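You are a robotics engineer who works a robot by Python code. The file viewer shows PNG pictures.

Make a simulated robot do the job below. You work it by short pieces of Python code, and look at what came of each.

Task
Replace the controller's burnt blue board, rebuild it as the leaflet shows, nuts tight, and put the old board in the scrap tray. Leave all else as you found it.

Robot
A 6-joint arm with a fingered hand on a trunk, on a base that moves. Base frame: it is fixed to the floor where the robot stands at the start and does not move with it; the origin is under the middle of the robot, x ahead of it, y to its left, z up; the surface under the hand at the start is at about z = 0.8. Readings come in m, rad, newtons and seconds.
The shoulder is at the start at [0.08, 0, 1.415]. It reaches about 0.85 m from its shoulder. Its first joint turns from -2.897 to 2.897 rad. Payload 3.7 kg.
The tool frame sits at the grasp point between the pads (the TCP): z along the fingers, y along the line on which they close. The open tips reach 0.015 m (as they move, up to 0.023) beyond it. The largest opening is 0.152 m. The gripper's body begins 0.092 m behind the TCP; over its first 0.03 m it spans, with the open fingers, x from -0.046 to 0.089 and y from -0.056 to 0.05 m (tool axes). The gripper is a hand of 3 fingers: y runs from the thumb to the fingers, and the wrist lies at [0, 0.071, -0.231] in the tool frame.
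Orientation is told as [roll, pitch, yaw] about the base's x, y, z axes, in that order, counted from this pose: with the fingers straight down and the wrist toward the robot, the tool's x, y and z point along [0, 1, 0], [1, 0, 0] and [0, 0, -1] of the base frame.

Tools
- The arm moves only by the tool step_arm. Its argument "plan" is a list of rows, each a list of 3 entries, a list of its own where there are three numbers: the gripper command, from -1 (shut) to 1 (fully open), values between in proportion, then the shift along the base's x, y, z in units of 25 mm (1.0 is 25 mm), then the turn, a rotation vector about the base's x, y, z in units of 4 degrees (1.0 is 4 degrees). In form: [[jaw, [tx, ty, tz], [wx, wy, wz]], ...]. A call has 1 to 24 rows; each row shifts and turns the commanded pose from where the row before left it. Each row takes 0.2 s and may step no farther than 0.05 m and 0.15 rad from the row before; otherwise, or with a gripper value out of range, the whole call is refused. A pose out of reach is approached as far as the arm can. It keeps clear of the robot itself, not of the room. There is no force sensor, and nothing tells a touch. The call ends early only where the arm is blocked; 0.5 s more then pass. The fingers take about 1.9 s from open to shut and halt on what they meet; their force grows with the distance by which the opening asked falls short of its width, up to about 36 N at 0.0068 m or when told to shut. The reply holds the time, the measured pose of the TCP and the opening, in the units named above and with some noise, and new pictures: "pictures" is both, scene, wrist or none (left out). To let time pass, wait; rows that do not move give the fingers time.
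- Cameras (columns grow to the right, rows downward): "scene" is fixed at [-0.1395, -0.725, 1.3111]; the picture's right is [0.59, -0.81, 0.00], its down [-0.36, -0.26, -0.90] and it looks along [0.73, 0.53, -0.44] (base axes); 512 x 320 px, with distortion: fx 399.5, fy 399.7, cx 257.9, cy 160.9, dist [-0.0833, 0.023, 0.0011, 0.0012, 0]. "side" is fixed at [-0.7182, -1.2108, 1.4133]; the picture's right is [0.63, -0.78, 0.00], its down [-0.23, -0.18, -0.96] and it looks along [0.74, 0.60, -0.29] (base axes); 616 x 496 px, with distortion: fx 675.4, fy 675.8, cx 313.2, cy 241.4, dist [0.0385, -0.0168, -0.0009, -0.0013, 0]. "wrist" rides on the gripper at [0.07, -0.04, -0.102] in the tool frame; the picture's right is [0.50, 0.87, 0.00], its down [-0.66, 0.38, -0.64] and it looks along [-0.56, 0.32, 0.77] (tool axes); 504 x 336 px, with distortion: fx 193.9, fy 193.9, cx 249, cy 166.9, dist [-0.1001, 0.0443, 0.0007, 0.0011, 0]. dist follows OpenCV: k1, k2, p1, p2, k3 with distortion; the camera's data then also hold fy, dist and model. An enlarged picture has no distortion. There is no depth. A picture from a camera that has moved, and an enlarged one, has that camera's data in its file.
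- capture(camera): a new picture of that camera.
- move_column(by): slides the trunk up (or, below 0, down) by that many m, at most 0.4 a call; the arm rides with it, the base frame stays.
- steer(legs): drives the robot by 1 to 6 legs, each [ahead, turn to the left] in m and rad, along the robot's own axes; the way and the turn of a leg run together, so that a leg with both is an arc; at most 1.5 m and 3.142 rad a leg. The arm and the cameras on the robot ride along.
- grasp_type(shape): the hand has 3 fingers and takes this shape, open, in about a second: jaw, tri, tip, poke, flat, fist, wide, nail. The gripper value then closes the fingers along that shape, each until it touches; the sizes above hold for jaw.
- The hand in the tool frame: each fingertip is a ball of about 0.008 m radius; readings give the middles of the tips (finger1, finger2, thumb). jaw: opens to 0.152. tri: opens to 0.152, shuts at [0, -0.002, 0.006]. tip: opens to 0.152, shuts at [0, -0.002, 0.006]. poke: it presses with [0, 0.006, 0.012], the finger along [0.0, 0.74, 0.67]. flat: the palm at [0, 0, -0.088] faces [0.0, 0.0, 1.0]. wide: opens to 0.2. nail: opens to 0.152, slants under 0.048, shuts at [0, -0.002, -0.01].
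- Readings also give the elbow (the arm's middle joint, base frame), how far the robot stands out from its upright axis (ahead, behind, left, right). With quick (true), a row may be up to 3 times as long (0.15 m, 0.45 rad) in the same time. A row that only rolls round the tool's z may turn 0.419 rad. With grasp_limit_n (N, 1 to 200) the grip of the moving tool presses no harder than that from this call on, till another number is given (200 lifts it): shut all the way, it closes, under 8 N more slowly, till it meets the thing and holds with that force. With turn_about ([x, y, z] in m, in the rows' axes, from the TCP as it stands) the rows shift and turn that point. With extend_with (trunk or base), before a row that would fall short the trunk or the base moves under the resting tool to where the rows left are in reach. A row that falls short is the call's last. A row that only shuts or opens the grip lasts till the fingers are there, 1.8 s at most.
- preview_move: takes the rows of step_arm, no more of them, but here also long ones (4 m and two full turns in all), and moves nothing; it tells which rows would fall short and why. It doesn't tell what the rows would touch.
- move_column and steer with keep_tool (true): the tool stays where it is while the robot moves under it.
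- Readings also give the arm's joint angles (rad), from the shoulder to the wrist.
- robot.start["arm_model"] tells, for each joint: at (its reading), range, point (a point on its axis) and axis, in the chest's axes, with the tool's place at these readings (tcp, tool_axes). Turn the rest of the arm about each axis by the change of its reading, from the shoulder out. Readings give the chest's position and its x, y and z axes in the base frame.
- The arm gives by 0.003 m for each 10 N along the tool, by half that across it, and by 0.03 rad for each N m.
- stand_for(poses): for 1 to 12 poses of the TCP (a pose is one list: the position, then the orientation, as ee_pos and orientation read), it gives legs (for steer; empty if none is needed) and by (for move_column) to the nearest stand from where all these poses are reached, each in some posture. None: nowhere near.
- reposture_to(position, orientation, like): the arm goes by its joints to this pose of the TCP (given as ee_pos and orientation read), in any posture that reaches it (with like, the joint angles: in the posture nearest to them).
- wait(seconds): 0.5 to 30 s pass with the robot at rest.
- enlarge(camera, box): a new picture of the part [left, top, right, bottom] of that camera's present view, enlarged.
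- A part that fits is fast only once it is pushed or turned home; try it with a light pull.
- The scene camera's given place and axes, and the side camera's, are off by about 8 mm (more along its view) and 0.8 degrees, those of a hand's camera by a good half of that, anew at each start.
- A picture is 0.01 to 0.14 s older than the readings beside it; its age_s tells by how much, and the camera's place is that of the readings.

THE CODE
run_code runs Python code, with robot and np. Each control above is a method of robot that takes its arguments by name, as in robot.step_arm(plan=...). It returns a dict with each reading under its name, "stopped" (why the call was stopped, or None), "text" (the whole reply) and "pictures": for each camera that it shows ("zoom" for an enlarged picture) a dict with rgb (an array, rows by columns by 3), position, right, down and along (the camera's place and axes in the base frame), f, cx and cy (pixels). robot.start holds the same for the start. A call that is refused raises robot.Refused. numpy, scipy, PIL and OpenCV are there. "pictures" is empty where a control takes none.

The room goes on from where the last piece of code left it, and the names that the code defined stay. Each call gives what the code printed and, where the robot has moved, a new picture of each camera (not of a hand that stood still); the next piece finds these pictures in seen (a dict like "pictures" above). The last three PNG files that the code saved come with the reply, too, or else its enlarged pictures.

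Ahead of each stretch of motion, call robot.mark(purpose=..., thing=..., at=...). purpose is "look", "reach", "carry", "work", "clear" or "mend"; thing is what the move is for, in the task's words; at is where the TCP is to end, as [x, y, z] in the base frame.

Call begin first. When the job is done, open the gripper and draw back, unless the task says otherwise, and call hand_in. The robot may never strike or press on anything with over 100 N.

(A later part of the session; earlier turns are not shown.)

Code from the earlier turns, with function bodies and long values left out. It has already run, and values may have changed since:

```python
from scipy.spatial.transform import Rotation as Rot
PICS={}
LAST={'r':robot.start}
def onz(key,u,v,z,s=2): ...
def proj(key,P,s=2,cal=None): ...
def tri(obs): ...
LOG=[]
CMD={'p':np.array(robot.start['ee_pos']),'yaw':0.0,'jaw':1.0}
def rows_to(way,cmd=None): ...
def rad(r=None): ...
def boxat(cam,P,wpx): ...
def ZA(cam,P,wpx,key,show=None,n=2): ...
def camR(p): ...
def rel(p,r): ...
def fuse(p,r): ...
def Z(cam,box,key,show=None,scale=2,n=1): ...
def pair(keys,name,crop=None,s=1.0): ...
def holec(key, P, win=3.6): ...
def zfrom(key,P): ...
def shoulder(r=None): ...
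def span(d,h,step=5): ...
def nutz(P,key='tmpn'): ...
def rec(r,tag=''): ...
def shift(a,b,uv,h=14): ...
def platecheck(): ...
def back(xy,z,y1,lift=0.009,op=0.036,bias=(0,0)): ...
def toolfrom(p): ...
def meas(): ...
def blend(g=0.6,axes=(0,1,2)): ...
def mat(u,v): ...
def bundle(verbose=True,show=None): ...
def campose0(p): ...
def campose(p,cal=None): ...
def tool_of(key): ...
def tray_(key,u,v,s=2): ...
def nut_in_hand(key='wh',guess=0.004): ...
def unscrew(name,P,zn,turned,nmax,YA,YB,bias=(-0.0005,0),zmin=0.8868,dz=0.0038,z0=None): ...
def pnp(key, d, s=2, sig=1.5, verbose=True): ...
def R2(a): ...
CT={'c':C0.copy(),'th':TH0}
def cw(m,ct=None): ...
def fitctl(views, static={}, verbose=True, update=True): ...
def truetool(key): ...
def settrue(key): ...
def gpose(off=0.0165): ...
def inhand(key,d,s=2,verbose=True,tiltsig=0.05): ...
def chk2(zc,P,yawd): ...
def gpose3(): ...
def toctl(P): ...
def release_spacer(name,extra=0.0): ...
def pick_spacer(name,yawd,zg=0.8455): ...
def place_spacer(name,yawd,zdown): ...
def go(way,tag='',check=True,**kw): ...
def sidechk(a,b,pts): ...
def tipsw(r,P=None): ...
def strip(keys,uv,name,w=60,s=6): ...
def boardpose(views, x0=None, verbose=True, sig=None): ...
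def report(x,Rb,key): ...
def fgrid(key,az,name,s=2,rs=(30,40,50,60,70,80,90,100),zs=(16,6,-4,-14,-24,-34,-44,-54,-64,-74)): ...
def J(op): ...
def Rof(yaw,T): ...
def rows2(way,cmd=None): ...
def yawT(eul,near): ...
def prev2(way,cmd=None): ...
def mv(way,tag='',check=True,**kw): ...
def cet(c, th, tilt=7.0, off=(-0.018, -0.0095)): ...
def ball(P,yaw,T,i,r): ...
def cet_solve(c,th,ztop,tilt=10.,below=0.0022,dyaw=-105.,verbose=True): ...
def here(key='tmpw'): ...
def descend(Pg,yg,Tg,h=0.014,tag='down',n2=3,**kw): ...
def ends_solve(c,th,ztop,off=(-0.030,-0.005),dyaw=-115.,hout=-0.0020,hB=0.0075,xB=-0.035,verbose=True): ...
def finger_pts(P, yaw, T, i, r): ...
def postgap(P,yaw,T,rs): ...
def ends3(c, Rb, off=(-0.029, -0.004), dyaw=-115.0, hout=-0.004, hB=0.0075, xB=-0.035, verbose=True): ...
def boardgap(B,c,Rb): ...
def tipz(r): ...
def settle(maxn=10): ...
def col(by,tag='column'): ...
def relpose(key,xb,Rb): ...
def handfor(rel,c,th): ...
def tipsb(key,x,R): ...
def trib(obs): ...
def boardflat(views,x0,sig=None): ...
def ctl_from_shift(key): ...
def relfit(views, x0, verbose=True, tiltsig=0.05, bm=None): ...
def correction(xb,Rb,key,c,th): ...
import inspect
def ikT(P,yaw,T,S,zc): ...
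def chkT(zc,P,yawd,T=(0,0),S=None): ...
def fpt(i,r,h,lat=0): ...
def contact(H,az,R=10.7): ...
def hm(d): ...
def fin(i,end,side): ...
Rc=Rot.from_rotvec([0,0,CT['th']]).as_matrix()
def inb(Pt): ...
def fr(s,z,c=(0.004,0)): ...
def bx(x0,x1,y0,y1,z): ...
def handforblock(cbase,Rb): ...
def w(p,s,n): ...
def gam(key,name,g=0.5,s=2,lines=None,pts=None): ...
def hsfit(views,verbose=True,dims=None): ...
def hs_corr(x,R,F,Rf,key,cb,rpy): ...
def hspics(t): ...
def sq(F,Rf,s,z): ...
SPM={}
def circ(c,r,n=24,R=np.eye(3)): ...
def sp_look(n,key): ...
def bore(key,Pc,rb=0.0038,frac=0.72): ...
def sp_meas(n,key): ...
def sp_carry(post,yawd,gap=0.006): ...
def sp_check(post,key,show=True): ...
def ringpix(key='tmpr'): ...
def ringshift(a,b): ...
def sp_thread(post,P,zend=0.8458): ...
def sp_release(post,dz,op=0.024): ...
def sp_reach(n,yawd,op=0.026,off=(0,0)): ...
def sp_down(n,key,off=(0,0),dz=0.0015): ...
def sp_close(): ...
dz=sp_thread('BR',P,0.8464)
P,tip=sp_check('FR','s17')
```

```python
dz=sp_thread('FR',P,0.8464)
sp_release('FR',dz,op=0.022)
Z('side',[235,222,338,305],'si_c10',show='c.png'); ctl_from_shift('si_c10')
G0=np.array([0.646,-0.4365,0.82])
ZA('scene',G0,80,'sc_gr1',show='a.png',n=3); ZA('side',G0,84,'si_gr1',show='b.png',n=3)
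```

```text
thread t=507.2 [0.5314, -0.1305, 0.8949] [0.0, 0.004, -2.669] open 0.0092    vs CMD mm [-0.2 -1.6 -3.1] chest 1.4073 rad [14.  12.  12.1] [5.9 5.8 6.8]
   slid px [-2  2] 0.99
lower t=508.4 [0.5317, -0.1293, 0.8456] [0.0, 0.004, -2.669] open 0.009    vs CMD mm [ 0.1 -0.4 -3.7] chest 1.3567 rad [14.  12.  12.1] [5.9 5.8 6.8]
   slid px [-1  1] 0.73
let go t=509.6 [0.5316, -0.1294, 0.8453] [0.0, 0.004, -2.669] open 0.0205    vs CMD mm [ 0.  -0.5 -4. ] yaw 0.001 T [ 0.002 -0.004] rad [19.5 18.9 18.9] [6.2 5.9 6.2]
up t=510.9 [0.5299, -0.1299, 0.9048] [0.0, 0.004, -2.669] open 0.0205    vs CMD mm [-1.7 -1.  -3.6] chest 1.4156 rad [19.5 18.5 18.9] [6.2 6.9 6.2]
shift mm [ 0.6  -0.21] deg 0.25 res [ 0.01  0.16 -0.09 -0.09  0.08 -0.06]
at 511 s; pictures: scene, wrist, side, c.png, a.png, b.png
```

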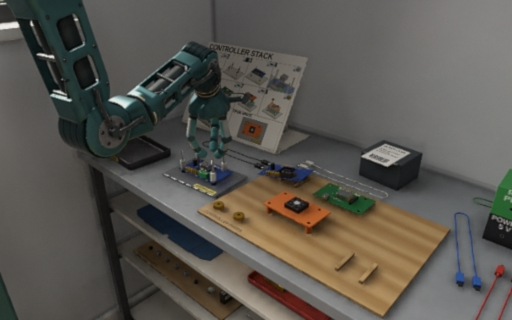

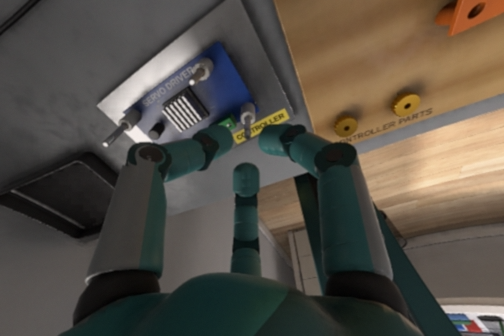

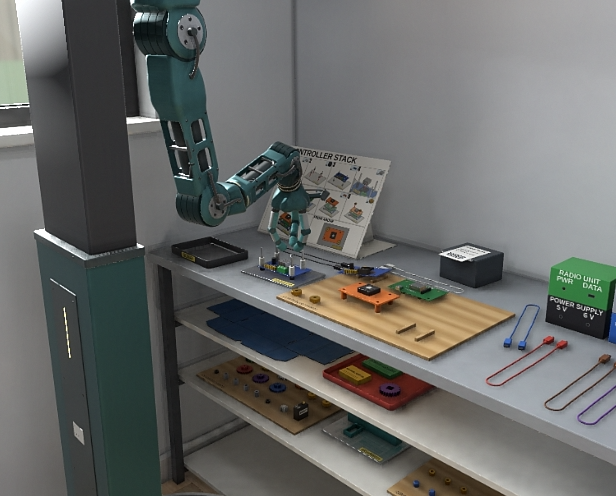

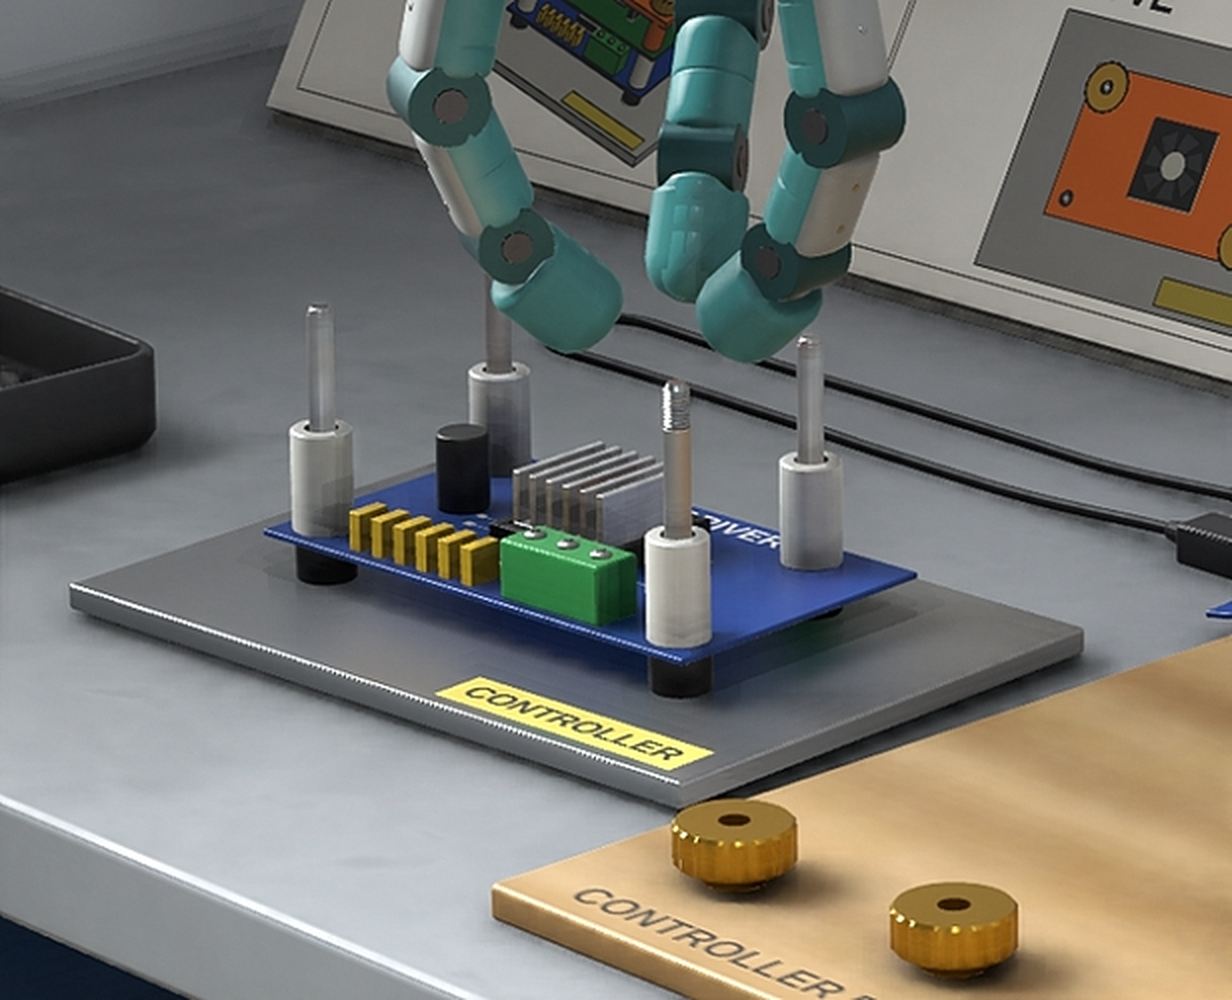

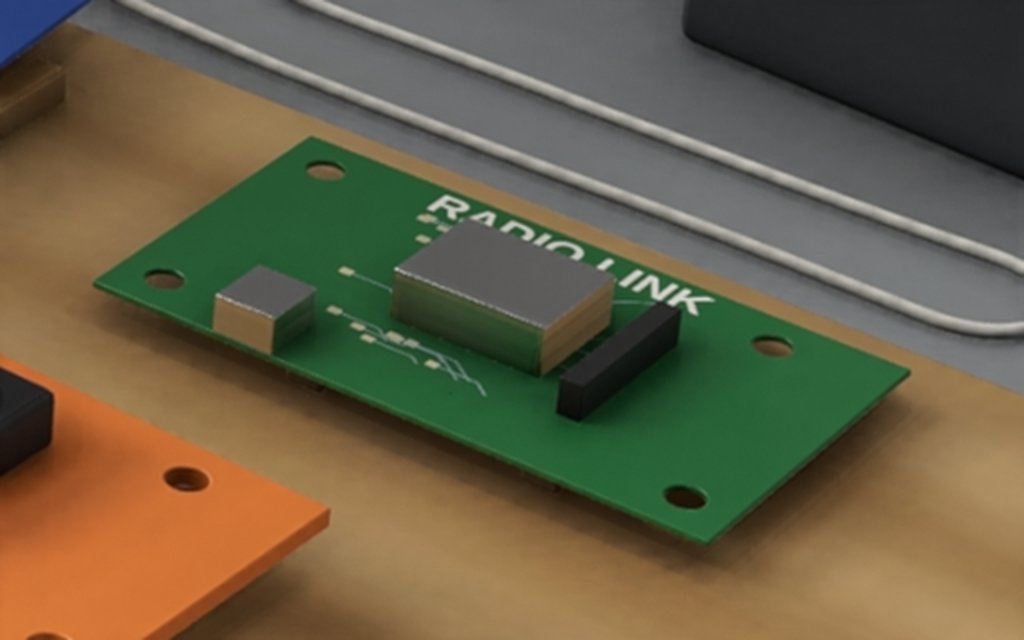

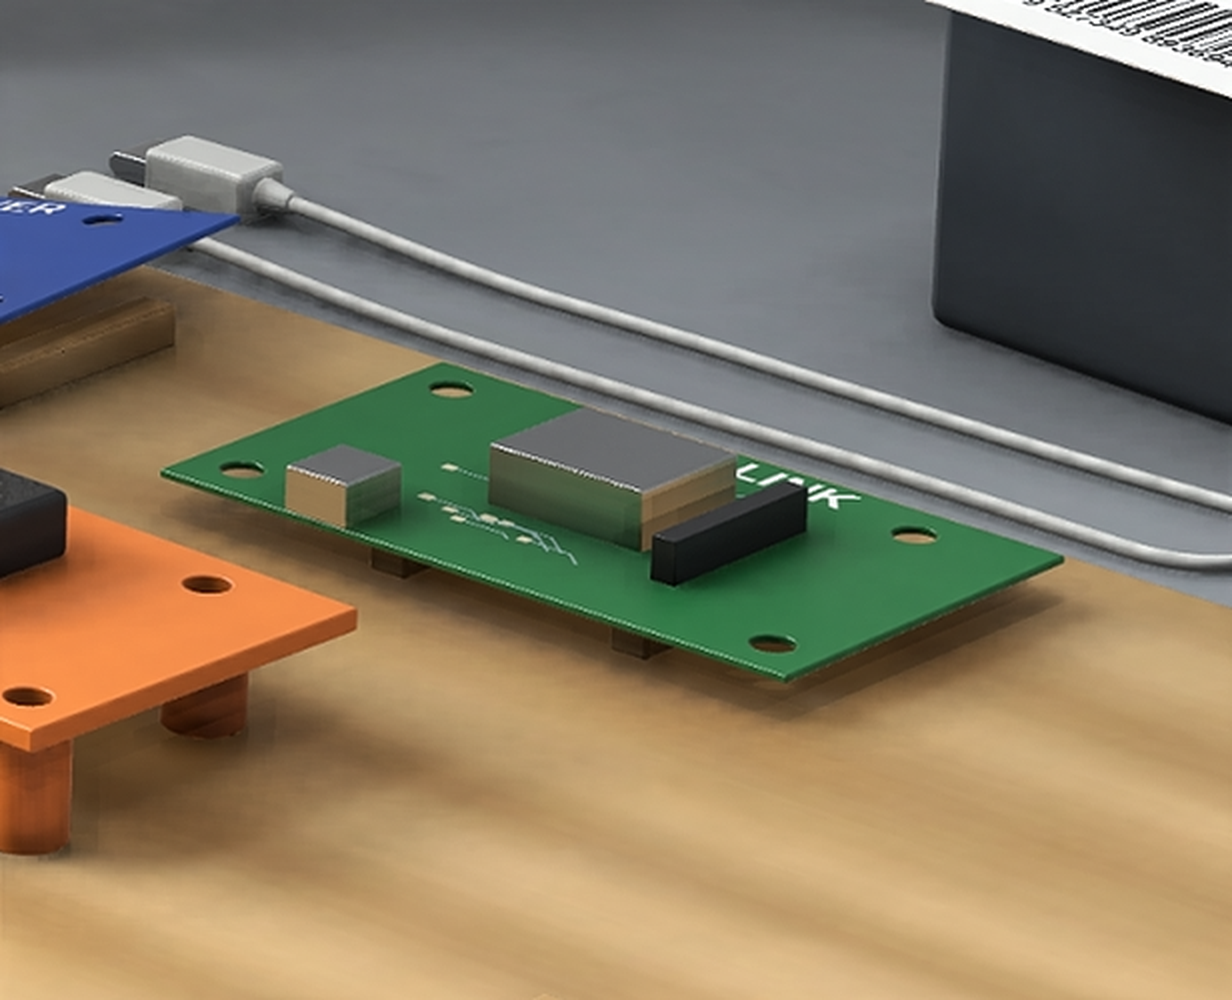

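```python
VG={'sc_gr1':dict(cFL=(93,284),cFR=(708,541),cBR=(911,371),cBL=(312,136),hFL=(164,279),hFR=(686,496),hBR=(772,346),hBL=(326,170)),
'si_gr1':dict(cFL=(160,471),cFR=(787,676),cBR=(1064,557),cBL=(441,362),hFL=(242,469),hFR=(773,643),hBR=(914,535),hBL=(451,388))}
xgr,Rgr=boardpose(VG,np.r_[0.646,-0.4365,0.817,0,0,-0.13])
def ing(Pt): return ((np.array(Pt)-xgr[:3])@Rgr*1e3).round(1)
for nm,k,b,t in [('can','sc_gr1',(541,376),(543,329)),('can','si_gr1',(640,551),(640,491)),('hdr','sc_gr1',(578,421),(579,388)),('hdr','si_gr1',(672,586),(673,541)),('box','sc_gr1',(272,354),(274,318))]:
    B=onz(k,*b,xgr[2]); hh=min(np.arange(0,0.02,0.0001),key=lambda h_:np.linalg.norm(proj(k,B+[0,0,h_])-t)); print(nm,k,ing(B),'h',round(hh*1e3,1))
for nm,hh,k,pts in [('can',0.01,'sc_gr1',[(393,270),(543,329),(614,277),(467,219)]),('can',0.01,'si_gr1',[(489,445),(640,491),(736,453),(584,407)]),('hdr',0.0075,'sc_gr1',[(557,379),(579,388),(681,310),(659,302)]),('hdr',0.0075,'si_gr1',[(650,533),(673,541),(808,486),(786,480)]),('box',0.0075,'sc_gr1',[(215,294),(274,318),(316,289),(259,265)])]:
    print(nm,k,[ing(onz(k,*uv,xgr[2]+hh))[:2].tolist() for uv in pts])
for tag,r in LOG:
    if 'fingertips' in r and 255<r['clock']<330 and r['opening']>0.06: print('%-14s'%tag[:14],r['clock'],r['ee_pos'],round(r['orientation'][2],2),r['opening'],rad(r)[0])
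```

```text
centre [ 0.6475 -0.4344  0.817 ] rpy deg [-0.01 -0.17 -7.38] rms 0.7 sd [0.44 0.22 0.24 0.08 0.13 0.09]
can sc_gr1 [-10.1 -15.5   0. ] h 10.0
can si_gr1 [-10.2 -14.9   0. ] h 10.5
hdr sc_gr1 [-19.  -28.3   0.1] h 6.9
hdr si_gr1 [-19.1 -28.2   0.1] h 7.8
box sc_gr1 [-36.9  25.3   0.1] h 7.7
can sc_gr1 [[-10.8, 16.6], [-10.4, -14.9], [14.7, -15.2], [14.8, 16.3]]
can si_gr1 [[-10.1, 17.1], [-9.3, -13.7], [16.3, -13.9], [15.7, 17.4]]
hdr sc_gr1 [[-20.0, -23.8], [-20.0, -28.3], [16.4, -28.4], [16.2, -24.0]]
hdr si_gr1 [[-18.2, -22.7], [-18.5, -27.6], [17.7, -27.7], [17.4, -23.5]]
box sc_gr1 [[-36.8, 38.5], [-36.7, 25.7], [-22.7, 25.6], [-22.5, 38.3]]
above orange   255.9 [0.587, -0.0769, 0.9021] -2.14 0.1208 [70.9 69.5 70.3]
down           257.3 [0.5852, -0.0755, 0.8669] -2.13 0.1208 [70.9 69.5 70.3]
grip           259.2 [0.5879, -0.074, 0.8664] -2.13 0.088 [44.4 63.1 52.6]
open           262.4 [0.5856, -0.074, 0.8668] -2.13 0.1405 [78.2 78.3 78.5]
close          264.7 [0.5796, -0.0775, 0.8718] -2.15 0.1035 [59.3 62.7 60.2]
close          266.2 [0.5794, -0.0769, 0.8715] -2.15 0.0842 [46.9 60.  47.4]
lift           267.5 [0.5804, -0.077, 0.8845] -2.15 0.0858 [48.2 58.4 49.1]
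lift           269.0 [0.5791, -0.0771, 0.9182] -2.15 0.0858 [48.2 58.4 49.1]
carry          272.6 [0.4698, -0.3961, 0.8406] -2.23 0.0862 [48.2 58.4 49.1]
down           273.5 [0.4711, -0.3958, 0.8345] -2.23 0.0862 [48.2 58.4 49.1]
open           275.0 [0.4709, -0.396, 0.8342] -2.23 0.1245 [70.2 71.1 70.2]
above green    277.6 [0.578, -0.0776, 0.9057] -2.16 0.1247 [70.2 70.3 70.8]
col            280.0 [0.578, -0.0778, 0.9057] -2.16 0.1247 [70.2 70.3 70.8]
down           281.7 [0.5782, -0.0796, 0.8488] -2.15 0.1247 [70.2 70.3 70.8]
close          283.3 [0.5779, -0.0795, 0.8488] -2.15 0.0981 [51.4 58.5 59. ]
turn           287.2 [0.5603, -0.0967, 0.8504] -2.67 0.1073 [61.6 61.5 63.2]
close          288.4 [0.5603, -0.0973, 0.8503] -2.67 0.0848 [49.8 49.4 51. ]
lift           289.4 [0.5606, -0.0982, 0.8625] -2.67 0.0847 [49.8 49.4 52.1]
lift           291.0 [0.561, -0.0975, 0.8864] -2.67 0.0842 [48.9 49.4 52.1]
carry          295.0 [0.6438, -0.4566, 0.8317] -2.75 0.084 [48.9 49.4 51.1]
down           296.3 [0.6443, -0.456, 0.8232] -2.75 0.084 [48.9 49.4 51.1]
open           298.0 [0.644, -0.4568, 0.8221] -2.75 0.1172 [67.1 68.3 64.2]
at 511 s; pictures: none, as the robot has not moved
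```

```python
yG=xgr[5]; RG=Rot.from_rotvec([0,0,yG]).as_matrix(); HG=np.array([0.0025,-0.0114,0.0163])
Pg=xgr[:3]+RG@HG; yg=yG+np.radians(-150); print(Pg,np.degrees(yg))
Ps=np.r_[CT['c'],0.8447]+Rc@HG; ys=np.degrees(CT['th'])-150
for zc in [1.33,1.36,1.38,1.40,1.416]:
    print(zc,chkT(zc,Pg,np.degrees(yg)),chkT(zc,Pg+[0,0,0.03],np.degrees(yg)),'| stack',chkT(zc,Ps+[0,0,0.05],ys),chkT(zc,Ps,ys))
print(LAST['r']['chest position'])
```

```text
[ 0.6485 -0.446   0.8333] -157.37918987083737
1.33 ok(m0.65 el0.68 err0.0) ok(m0.74 el0.85 err0.0) | stack ok(m0.12 el1.96 err0.0) ok(m0.16 el1.84 err0.0)
1.36 ok(m0.29 el0.33 err0.0) ok(m0.65 el0.68 err0.0) | stack ok(m0.14 el1.89 err0.0) ok(m0.18 el1.76 err0.0)
1.38 NO(m0.20 el0.24 err7.9) ok(m0.47 el0.51 err0.0) | stack ok(m0.16 el1.84 err0.0) ok(m0.20 el1.69 err0.0)
1.4 NO(m0.20 el0.24 err17.0) NO(m0.20 el0.24 err3.6) | stack ok(m0.18 el1.78 err0.0) ok(m0.22 el1.63 err0.0)
1.416 NO(m0.20 el0.24 err24.6) NO(m0.20 el0.24 err10.6) | stack ok(m0.19 el1.74 err0.0) ok(m0.24 el1.57 err0.0)
[0.0723, -0.1544, 1.4156]
at 511 s; pictures: none, as the robot has not moved
```

```python
robot.mark(purpose='reach',thing='green board',at=Pg.tolist())
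p0=CMD['p'].copy(); y0=CMD['yaw']; Ph=Pg+[0,0,0.087]
def w(s,z,n): return dict(p=[*(p0[:2]+s*(Pg[:2]-p0[:2])),z],yaw=y0+s*(yg-y0),T=[0,0],jaw=J(0.042),n=n)
r=mv([w(0.05,0.911,1),w(0.9,Ph[2],7),w(0.975,Ph[2],1),w(1,Ph[2],1)],'over green')
r=col(-0.06,'sink')
P,y,T=here(); print(((P-xgr[:3])@RG*1e3).round(1),np.degrees(y-yG),T)
Z('wrist',[110,40,390,227],'w_gr2',show='c.png',n=2)
ZA('scene',G0+[0,0,0.01],80,'sc_gr2',show='a.png',n=2)
```

```text
over green t=513.6 [0.6478, -0.4485, 0.9162] [0.003, -0.002, -2.743] open 0.0403    vs CMD mm [-0.7 -2.5 -4.1] yaw 0.004 T [-0.004  0.001] rad [28.7 29.  28.5] [5.4 7.9 6.7]
sink t=514.9 [0.648, -0.4476, 0.8559] [0.001, -0.002, -2.743] open 0.0403    vs CMD mm [-0.5 -1.6 -4.4] chest 1.3556 rad [28.7 29.  28.5] [5.4 7.9 6.7]
[  1.4 -12.8  39.7] -149.81785837202375 [-0.0025  0.0027]
at 515 s; pictures: scene, wrist, side, c.png, a.png
```

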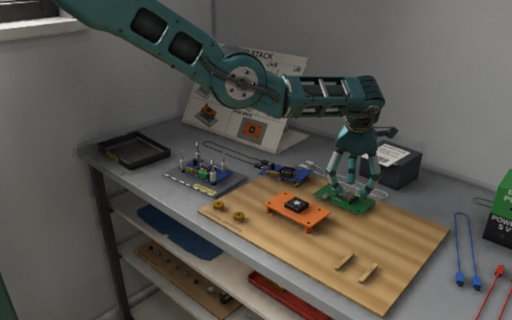

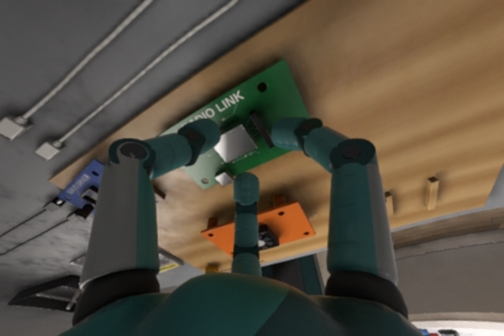

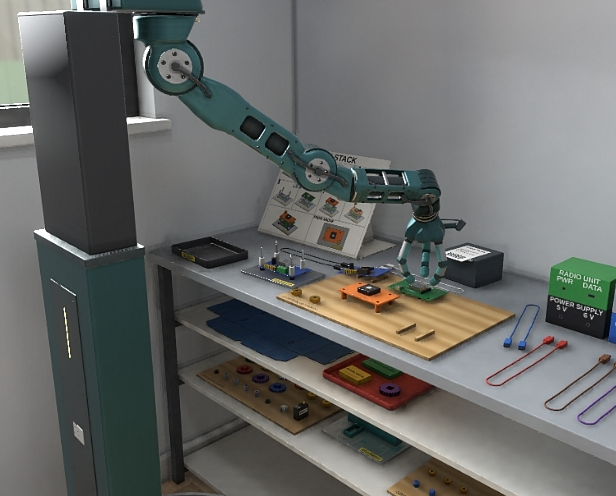

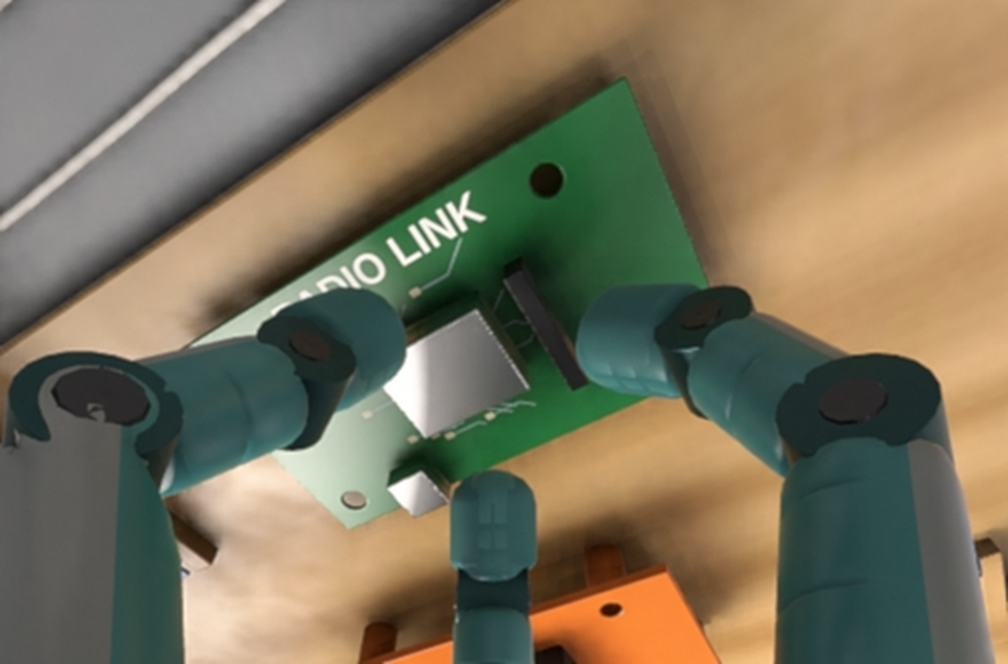

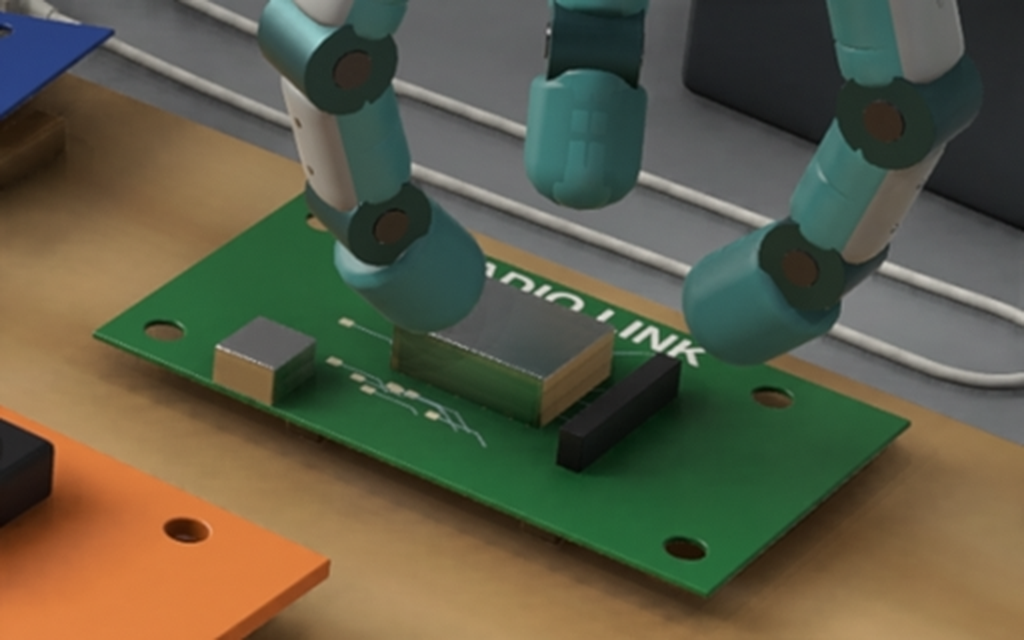

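```python
VG['w_gr2']=dict(cBR=(626,77),hBR=(546,180),hFL=(353,499),cFL=(347,529))
xg2,Rg2=boardpose(VG,xgr); xg3,Rg3=boardpose({'w_gr2':VG['w_gr2']},xgr)
Pw,E=truetool('w_gr2'); print('TCP in board',((Pw-xg2[:3])@Rg2*1e3).round(1),((Pw-xg3[:3])@Rg3*1e3).round(1))
xgr=xg2; Rgr=Rg2
for hh in (0.01,): print([ing(onz('w_gr2',*uv,xgr[2]+hh))[:2].tolist() for uv in [(478,309),(528,386),(425,439)]])
print([ing(onz('w_gr2',*uv,xgr[2]+0.0075))[:2].tolist() for uv in [(503,276),(522,268),(571,390),(588,382)]])
print('can top by triangulation',[(ing(a).tolist(),b) for a,b in [tri([('w_gr2',528,386),('sc_gr1',543,329),('si_gr1',640,491)]),tri([('w_gr2',478,309),('sc_gr1',614,277),('si_gr1',736,453)]),tri([('w_gr2',425,439),('sc_gr1',393,270),('si_gr1',489,445)]),tri([('w_gr2',588,382),('sc_gr1',579,388),('si_gr1',673,541)])]])
```

```text
centre [ 0.6479 -0.4341  0.8169] rpy deg [ 0.04 -0.12 -7.35] rms 0.9 sd [0.15 0.09 0.1  0.07 0.12 0.07]
centre [ 0.6481 -0.4337  0.8178] rpy deg [-1.26  2.82 -7.47] rms 0.0 sd [ 0.56  0.28  1.98  8.57 13.69  0.32]
TCP in board [  1.1 -13.   39.9] [ -1.  -14.3  38.6]
[[12.8, -15.3], [-12.1, -15.1], [-13.3, 17.5]]
[[16.0, -23.9], [15.5, -28.6], [-20.4, -23.5], [-20.4, -28.4]]
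can top by triangulation [([-11.6, -15.5, 10.9], [np.float64(0.11), np.float64(0.26), np.float64(0.17)]), ([13.4, -15.8, 11.1], [np.float64(0.24), np.float64(0.3), np.float64(0.24)]), ([-12.2, 16.0, 11.1], [np.float64(0.83), np.float64(0.38), np.float64(0.48)]), ([-20.1, -28.6, 8.0], [np.float64(0.08), np.float64(0.36), np.float64(0.36)])]
at 515 s; pictures: none, as the robot has not moved
```

```python
r=col(-0.0236,'down')
P,y,T=here(); print(((P-xgr[:3])@RG*1e3).round(1),np.degrees(y-yG),T)
Z('wrist',[110,40,390,227],'w_gr3',show='c.png',n=2)
ZA('scene',G0+[0,0,0.005],80,'sc_gr3',show='a.png',n=2); ZA('side',G0+[0,0,0.005],84,'si_gr3',show='b.png',n=2)
```

```text
down t=515.6 [0.6473, -0.4484, 0.8335] [0.003, -0.002, -2.741] open 0.0407    vs CMD mm [-1.2 -2.4 -3.2] chest 1.3327 rad [28.7 29.3 28.5] [5.4 5.5 6.7]
[  0.9 -13.1  16.7] -149.70873747130412 [-0.0026  0.0018]
at 516 s; pictures: scene, wrist, side, c.png, a.png, b.png
```

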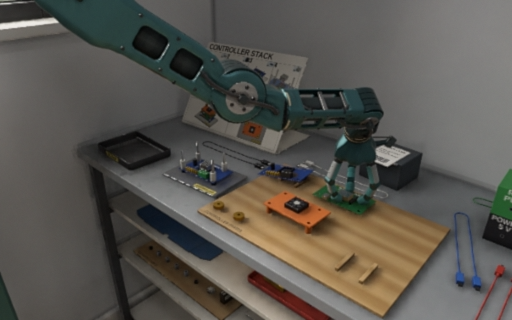

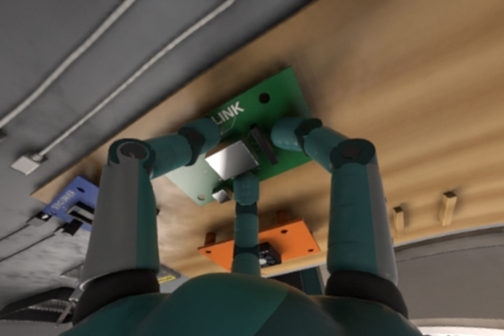

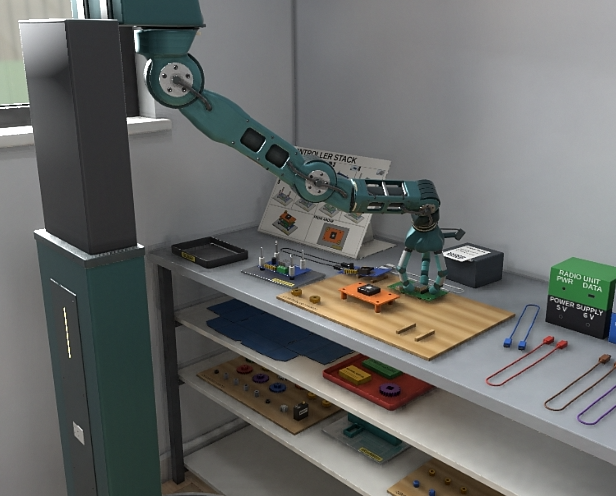

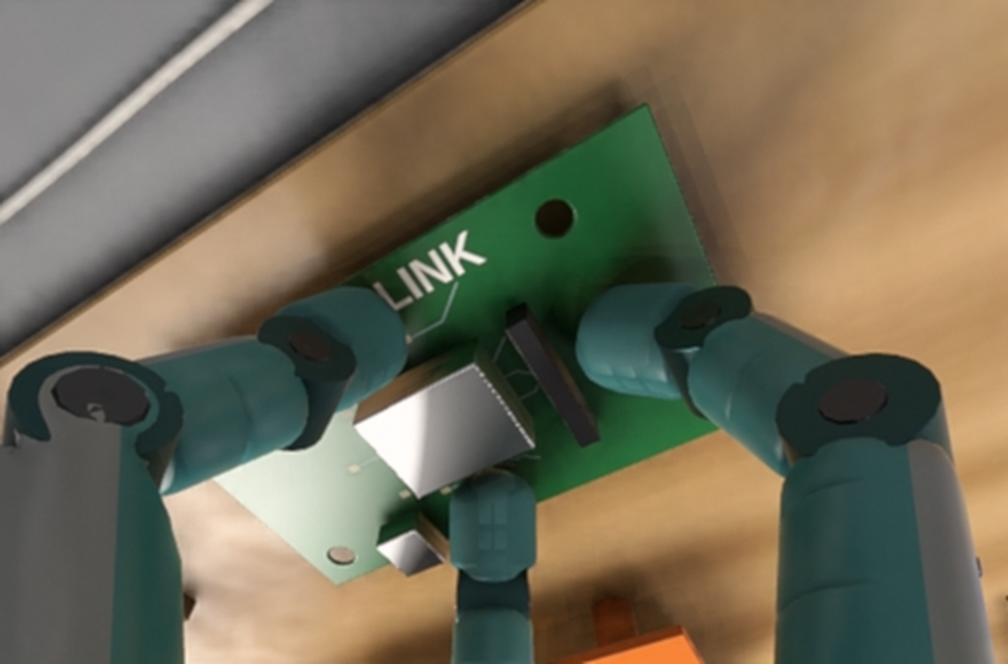

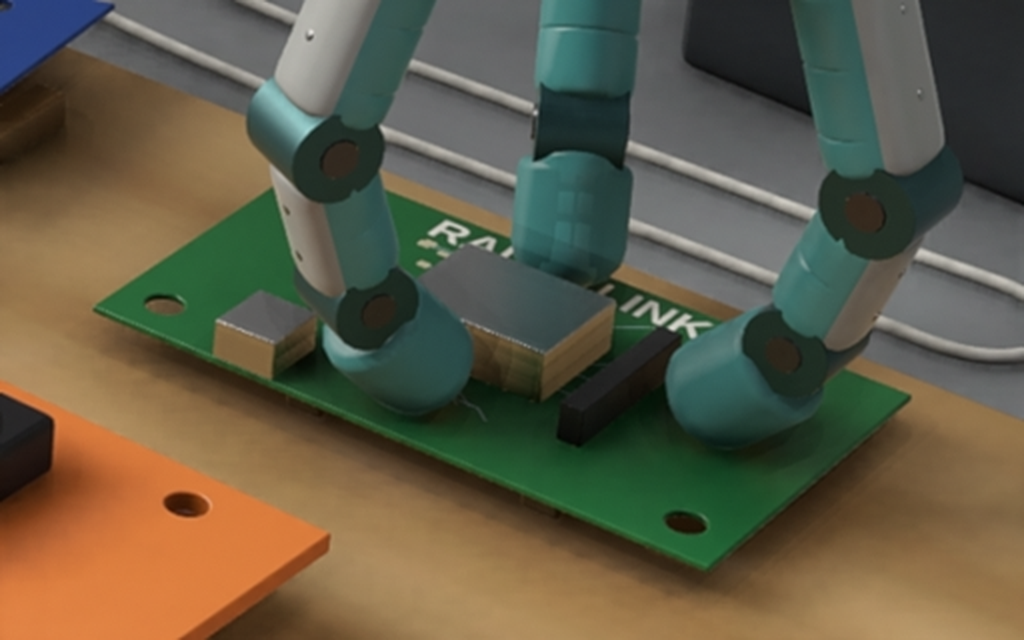

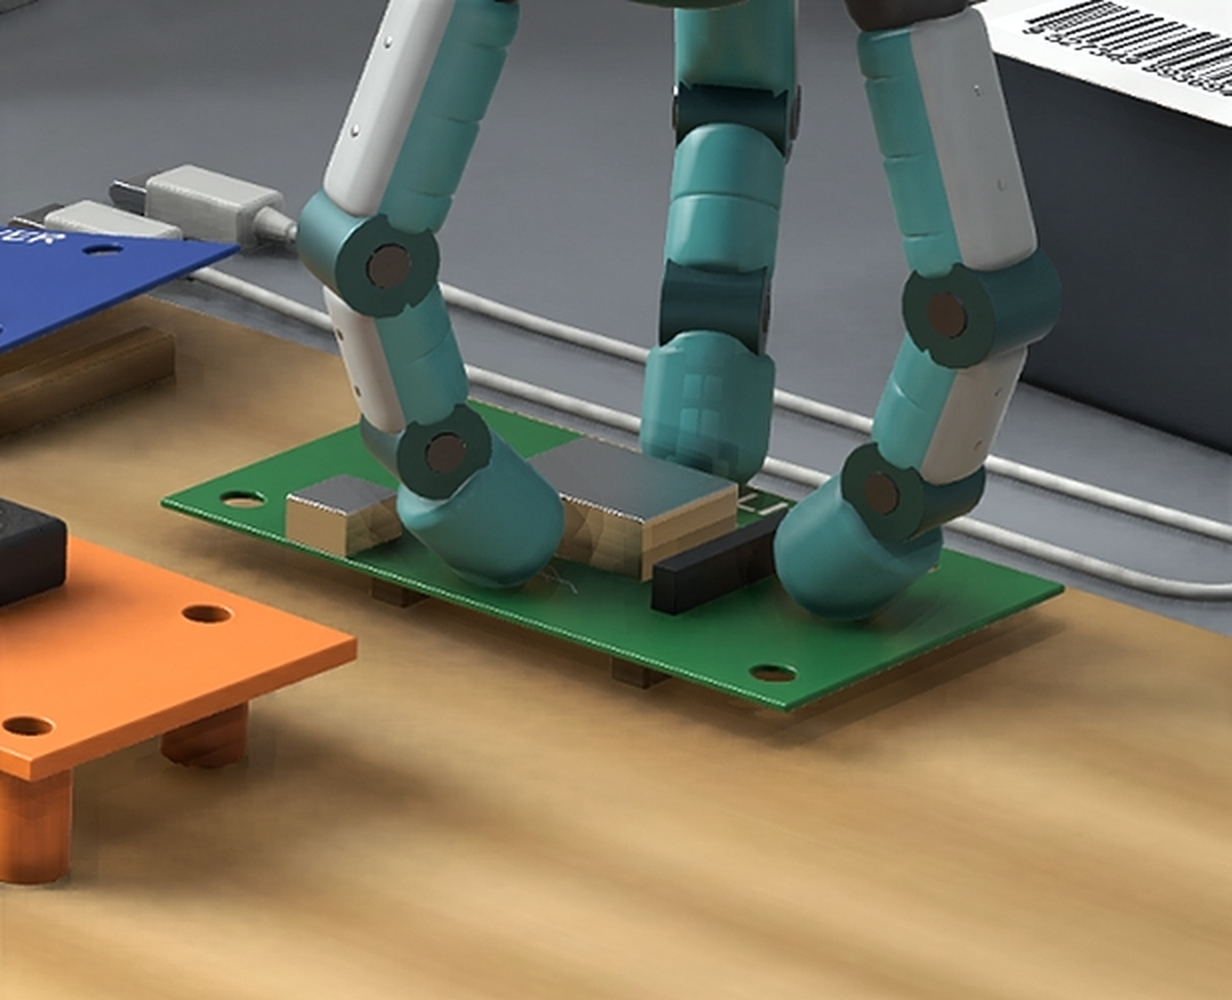

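```python
r=mv([dict(jaw=J(0.024),n=1)],'close',grasp_limit_n=7)
Z('wrist',[110,40,390,227],'w_gr4',n=1); ZA('side',G0+[0,0,0.005],84,'si_gr4',show='a.png',n=2)
rr=rad()[0]; assert rr.min()>20.8, rr
robot.mark(purpose='carry',thing='green board',at=[0.562,-0.089,0.861])
r=col(0.010,'lift')
Z('wrist',[110,40,390,227],'w_gr5',show='c.png',n=2); ZA('side',G0+[0,0,0.005],84,'si_gr5',show='b.png',n=2)
```

```text
close t=516.5 [0.6465, -0.4479, 0.8322] [0.001, 0.0, -2.741] open 0.0295    vs CMD mm [-2.  -1.9 -4.5] yaw 0.006 T [-0.001 -0.   ] rad [22.8 22.9 21.5] [5.9 5.8 6.7]
lift t=517.4 [0.648, -0.4469, 0.8437] [0.001, -0.002, -2.741] open 0.0298    vs CMD mm [-0.5 -0.9 -3. ] chest 1.3431 rad [22.8 22.9 21.5] [5.2 5.8 6.7]
at 517 s; pictures: scene, wrist, side, a.png, c.png, b.png
```

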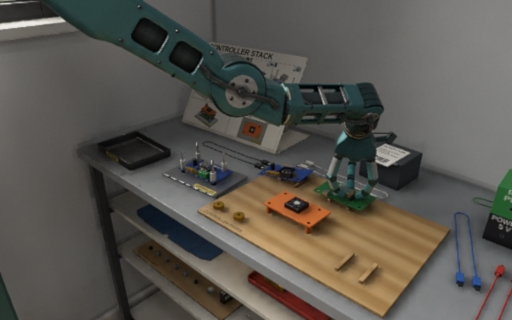

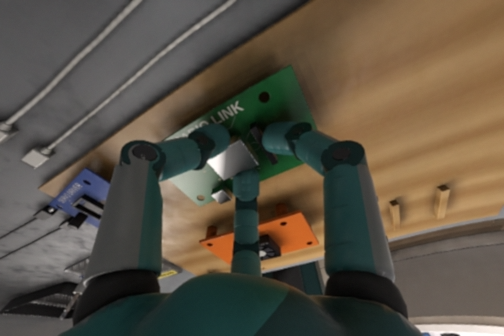

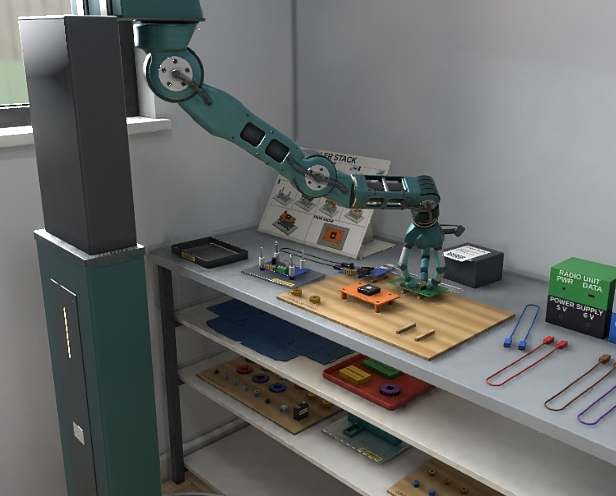

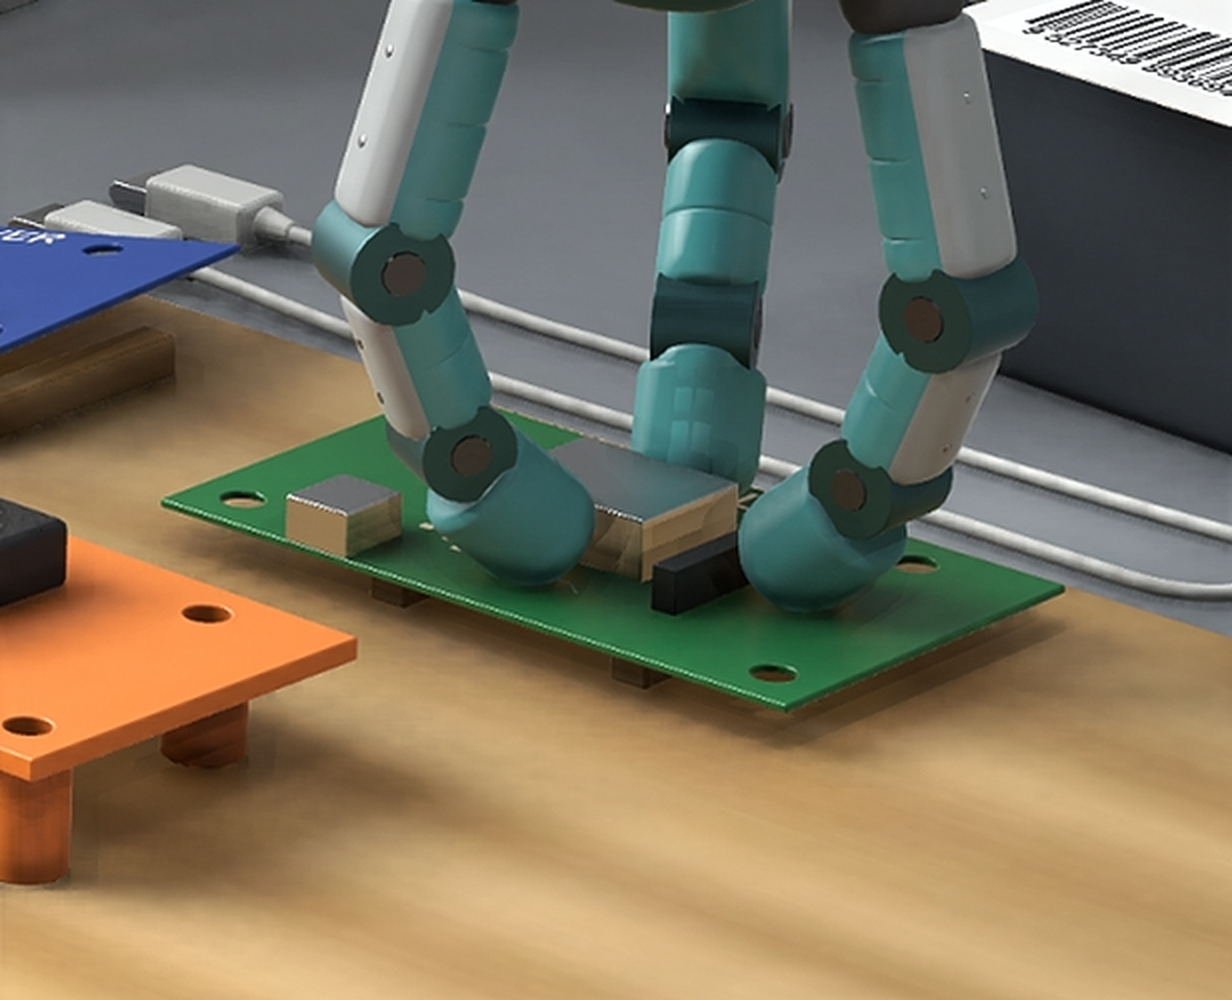

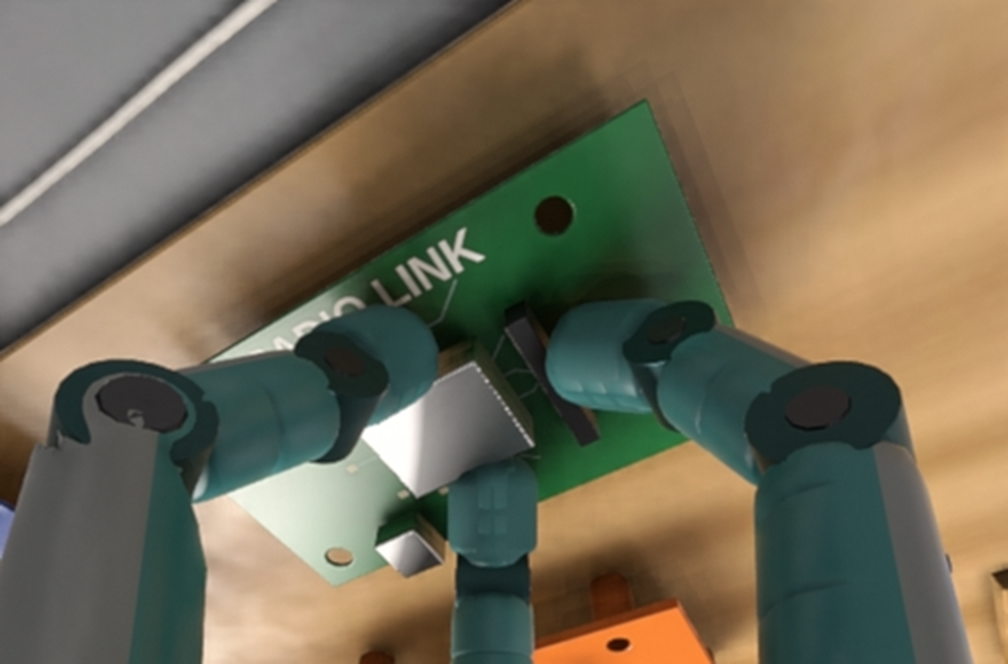

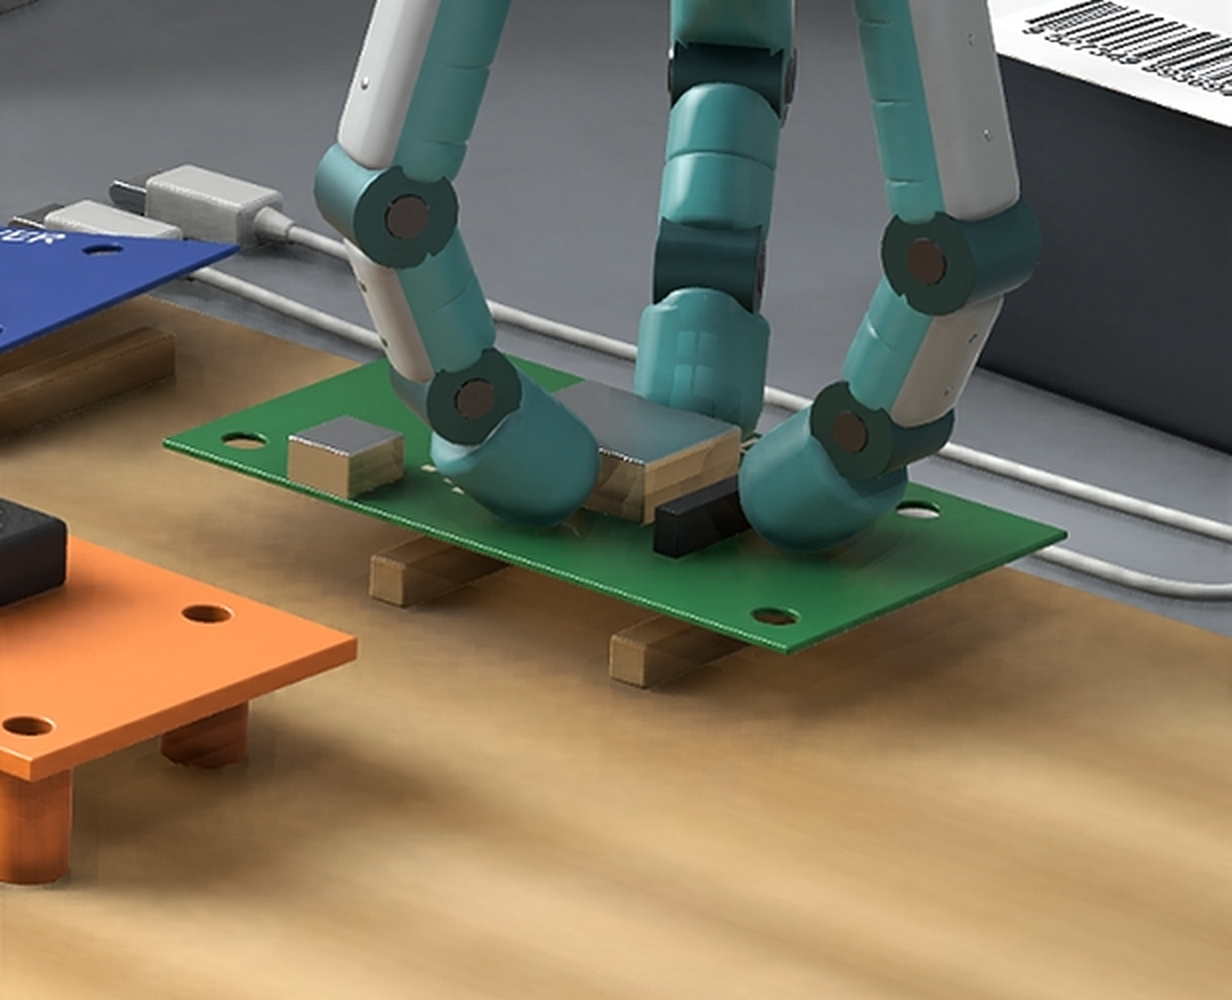

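```python
print(shift(PICS['w_gr4']['rgb'],PICS['w_gr5']['rgb'],(554,215)))
r=col(0.074,'lift')
Z('wrist',[110,40,390,227],'w_gr6',show='c.png',n=2)
for uv in [(554,215),(440,265),(410,550)]: print(shift(PICS['w_gr5']['rgb'],PICS['w_gr6']['rgb'],uv))
xi=inhand('w_gr5',dict(cBR=(646,99),hBR=(554,215),hFL=(339,556),cFL=(333,586)))
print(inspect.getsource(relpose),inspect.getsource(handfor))
```

```text
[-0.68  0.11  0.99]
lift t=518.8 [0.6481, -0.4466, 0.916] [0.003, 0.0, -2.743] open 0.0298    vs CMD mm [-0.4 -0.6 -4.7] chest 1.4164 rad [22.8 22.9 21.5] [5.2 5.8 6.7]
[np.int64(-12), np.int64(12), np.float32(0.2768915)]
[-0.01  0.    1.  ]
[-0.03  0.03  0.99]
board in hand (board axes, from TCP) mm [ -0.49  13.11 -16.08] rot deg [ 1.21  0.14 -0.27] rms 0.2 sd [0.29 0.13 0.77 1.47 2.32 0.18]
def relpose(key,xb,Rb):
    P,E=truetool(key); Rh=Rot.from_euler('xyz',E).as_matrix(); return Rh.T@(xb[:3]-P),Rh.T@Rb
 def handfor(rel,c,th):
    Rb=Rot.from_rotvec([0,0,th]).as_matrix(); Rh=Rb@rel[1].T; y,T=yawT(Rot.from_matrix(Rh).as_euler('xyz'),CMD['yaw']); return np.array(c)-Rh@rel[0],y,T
at 519 s; pictures: scene, wrist, side, c.png
```

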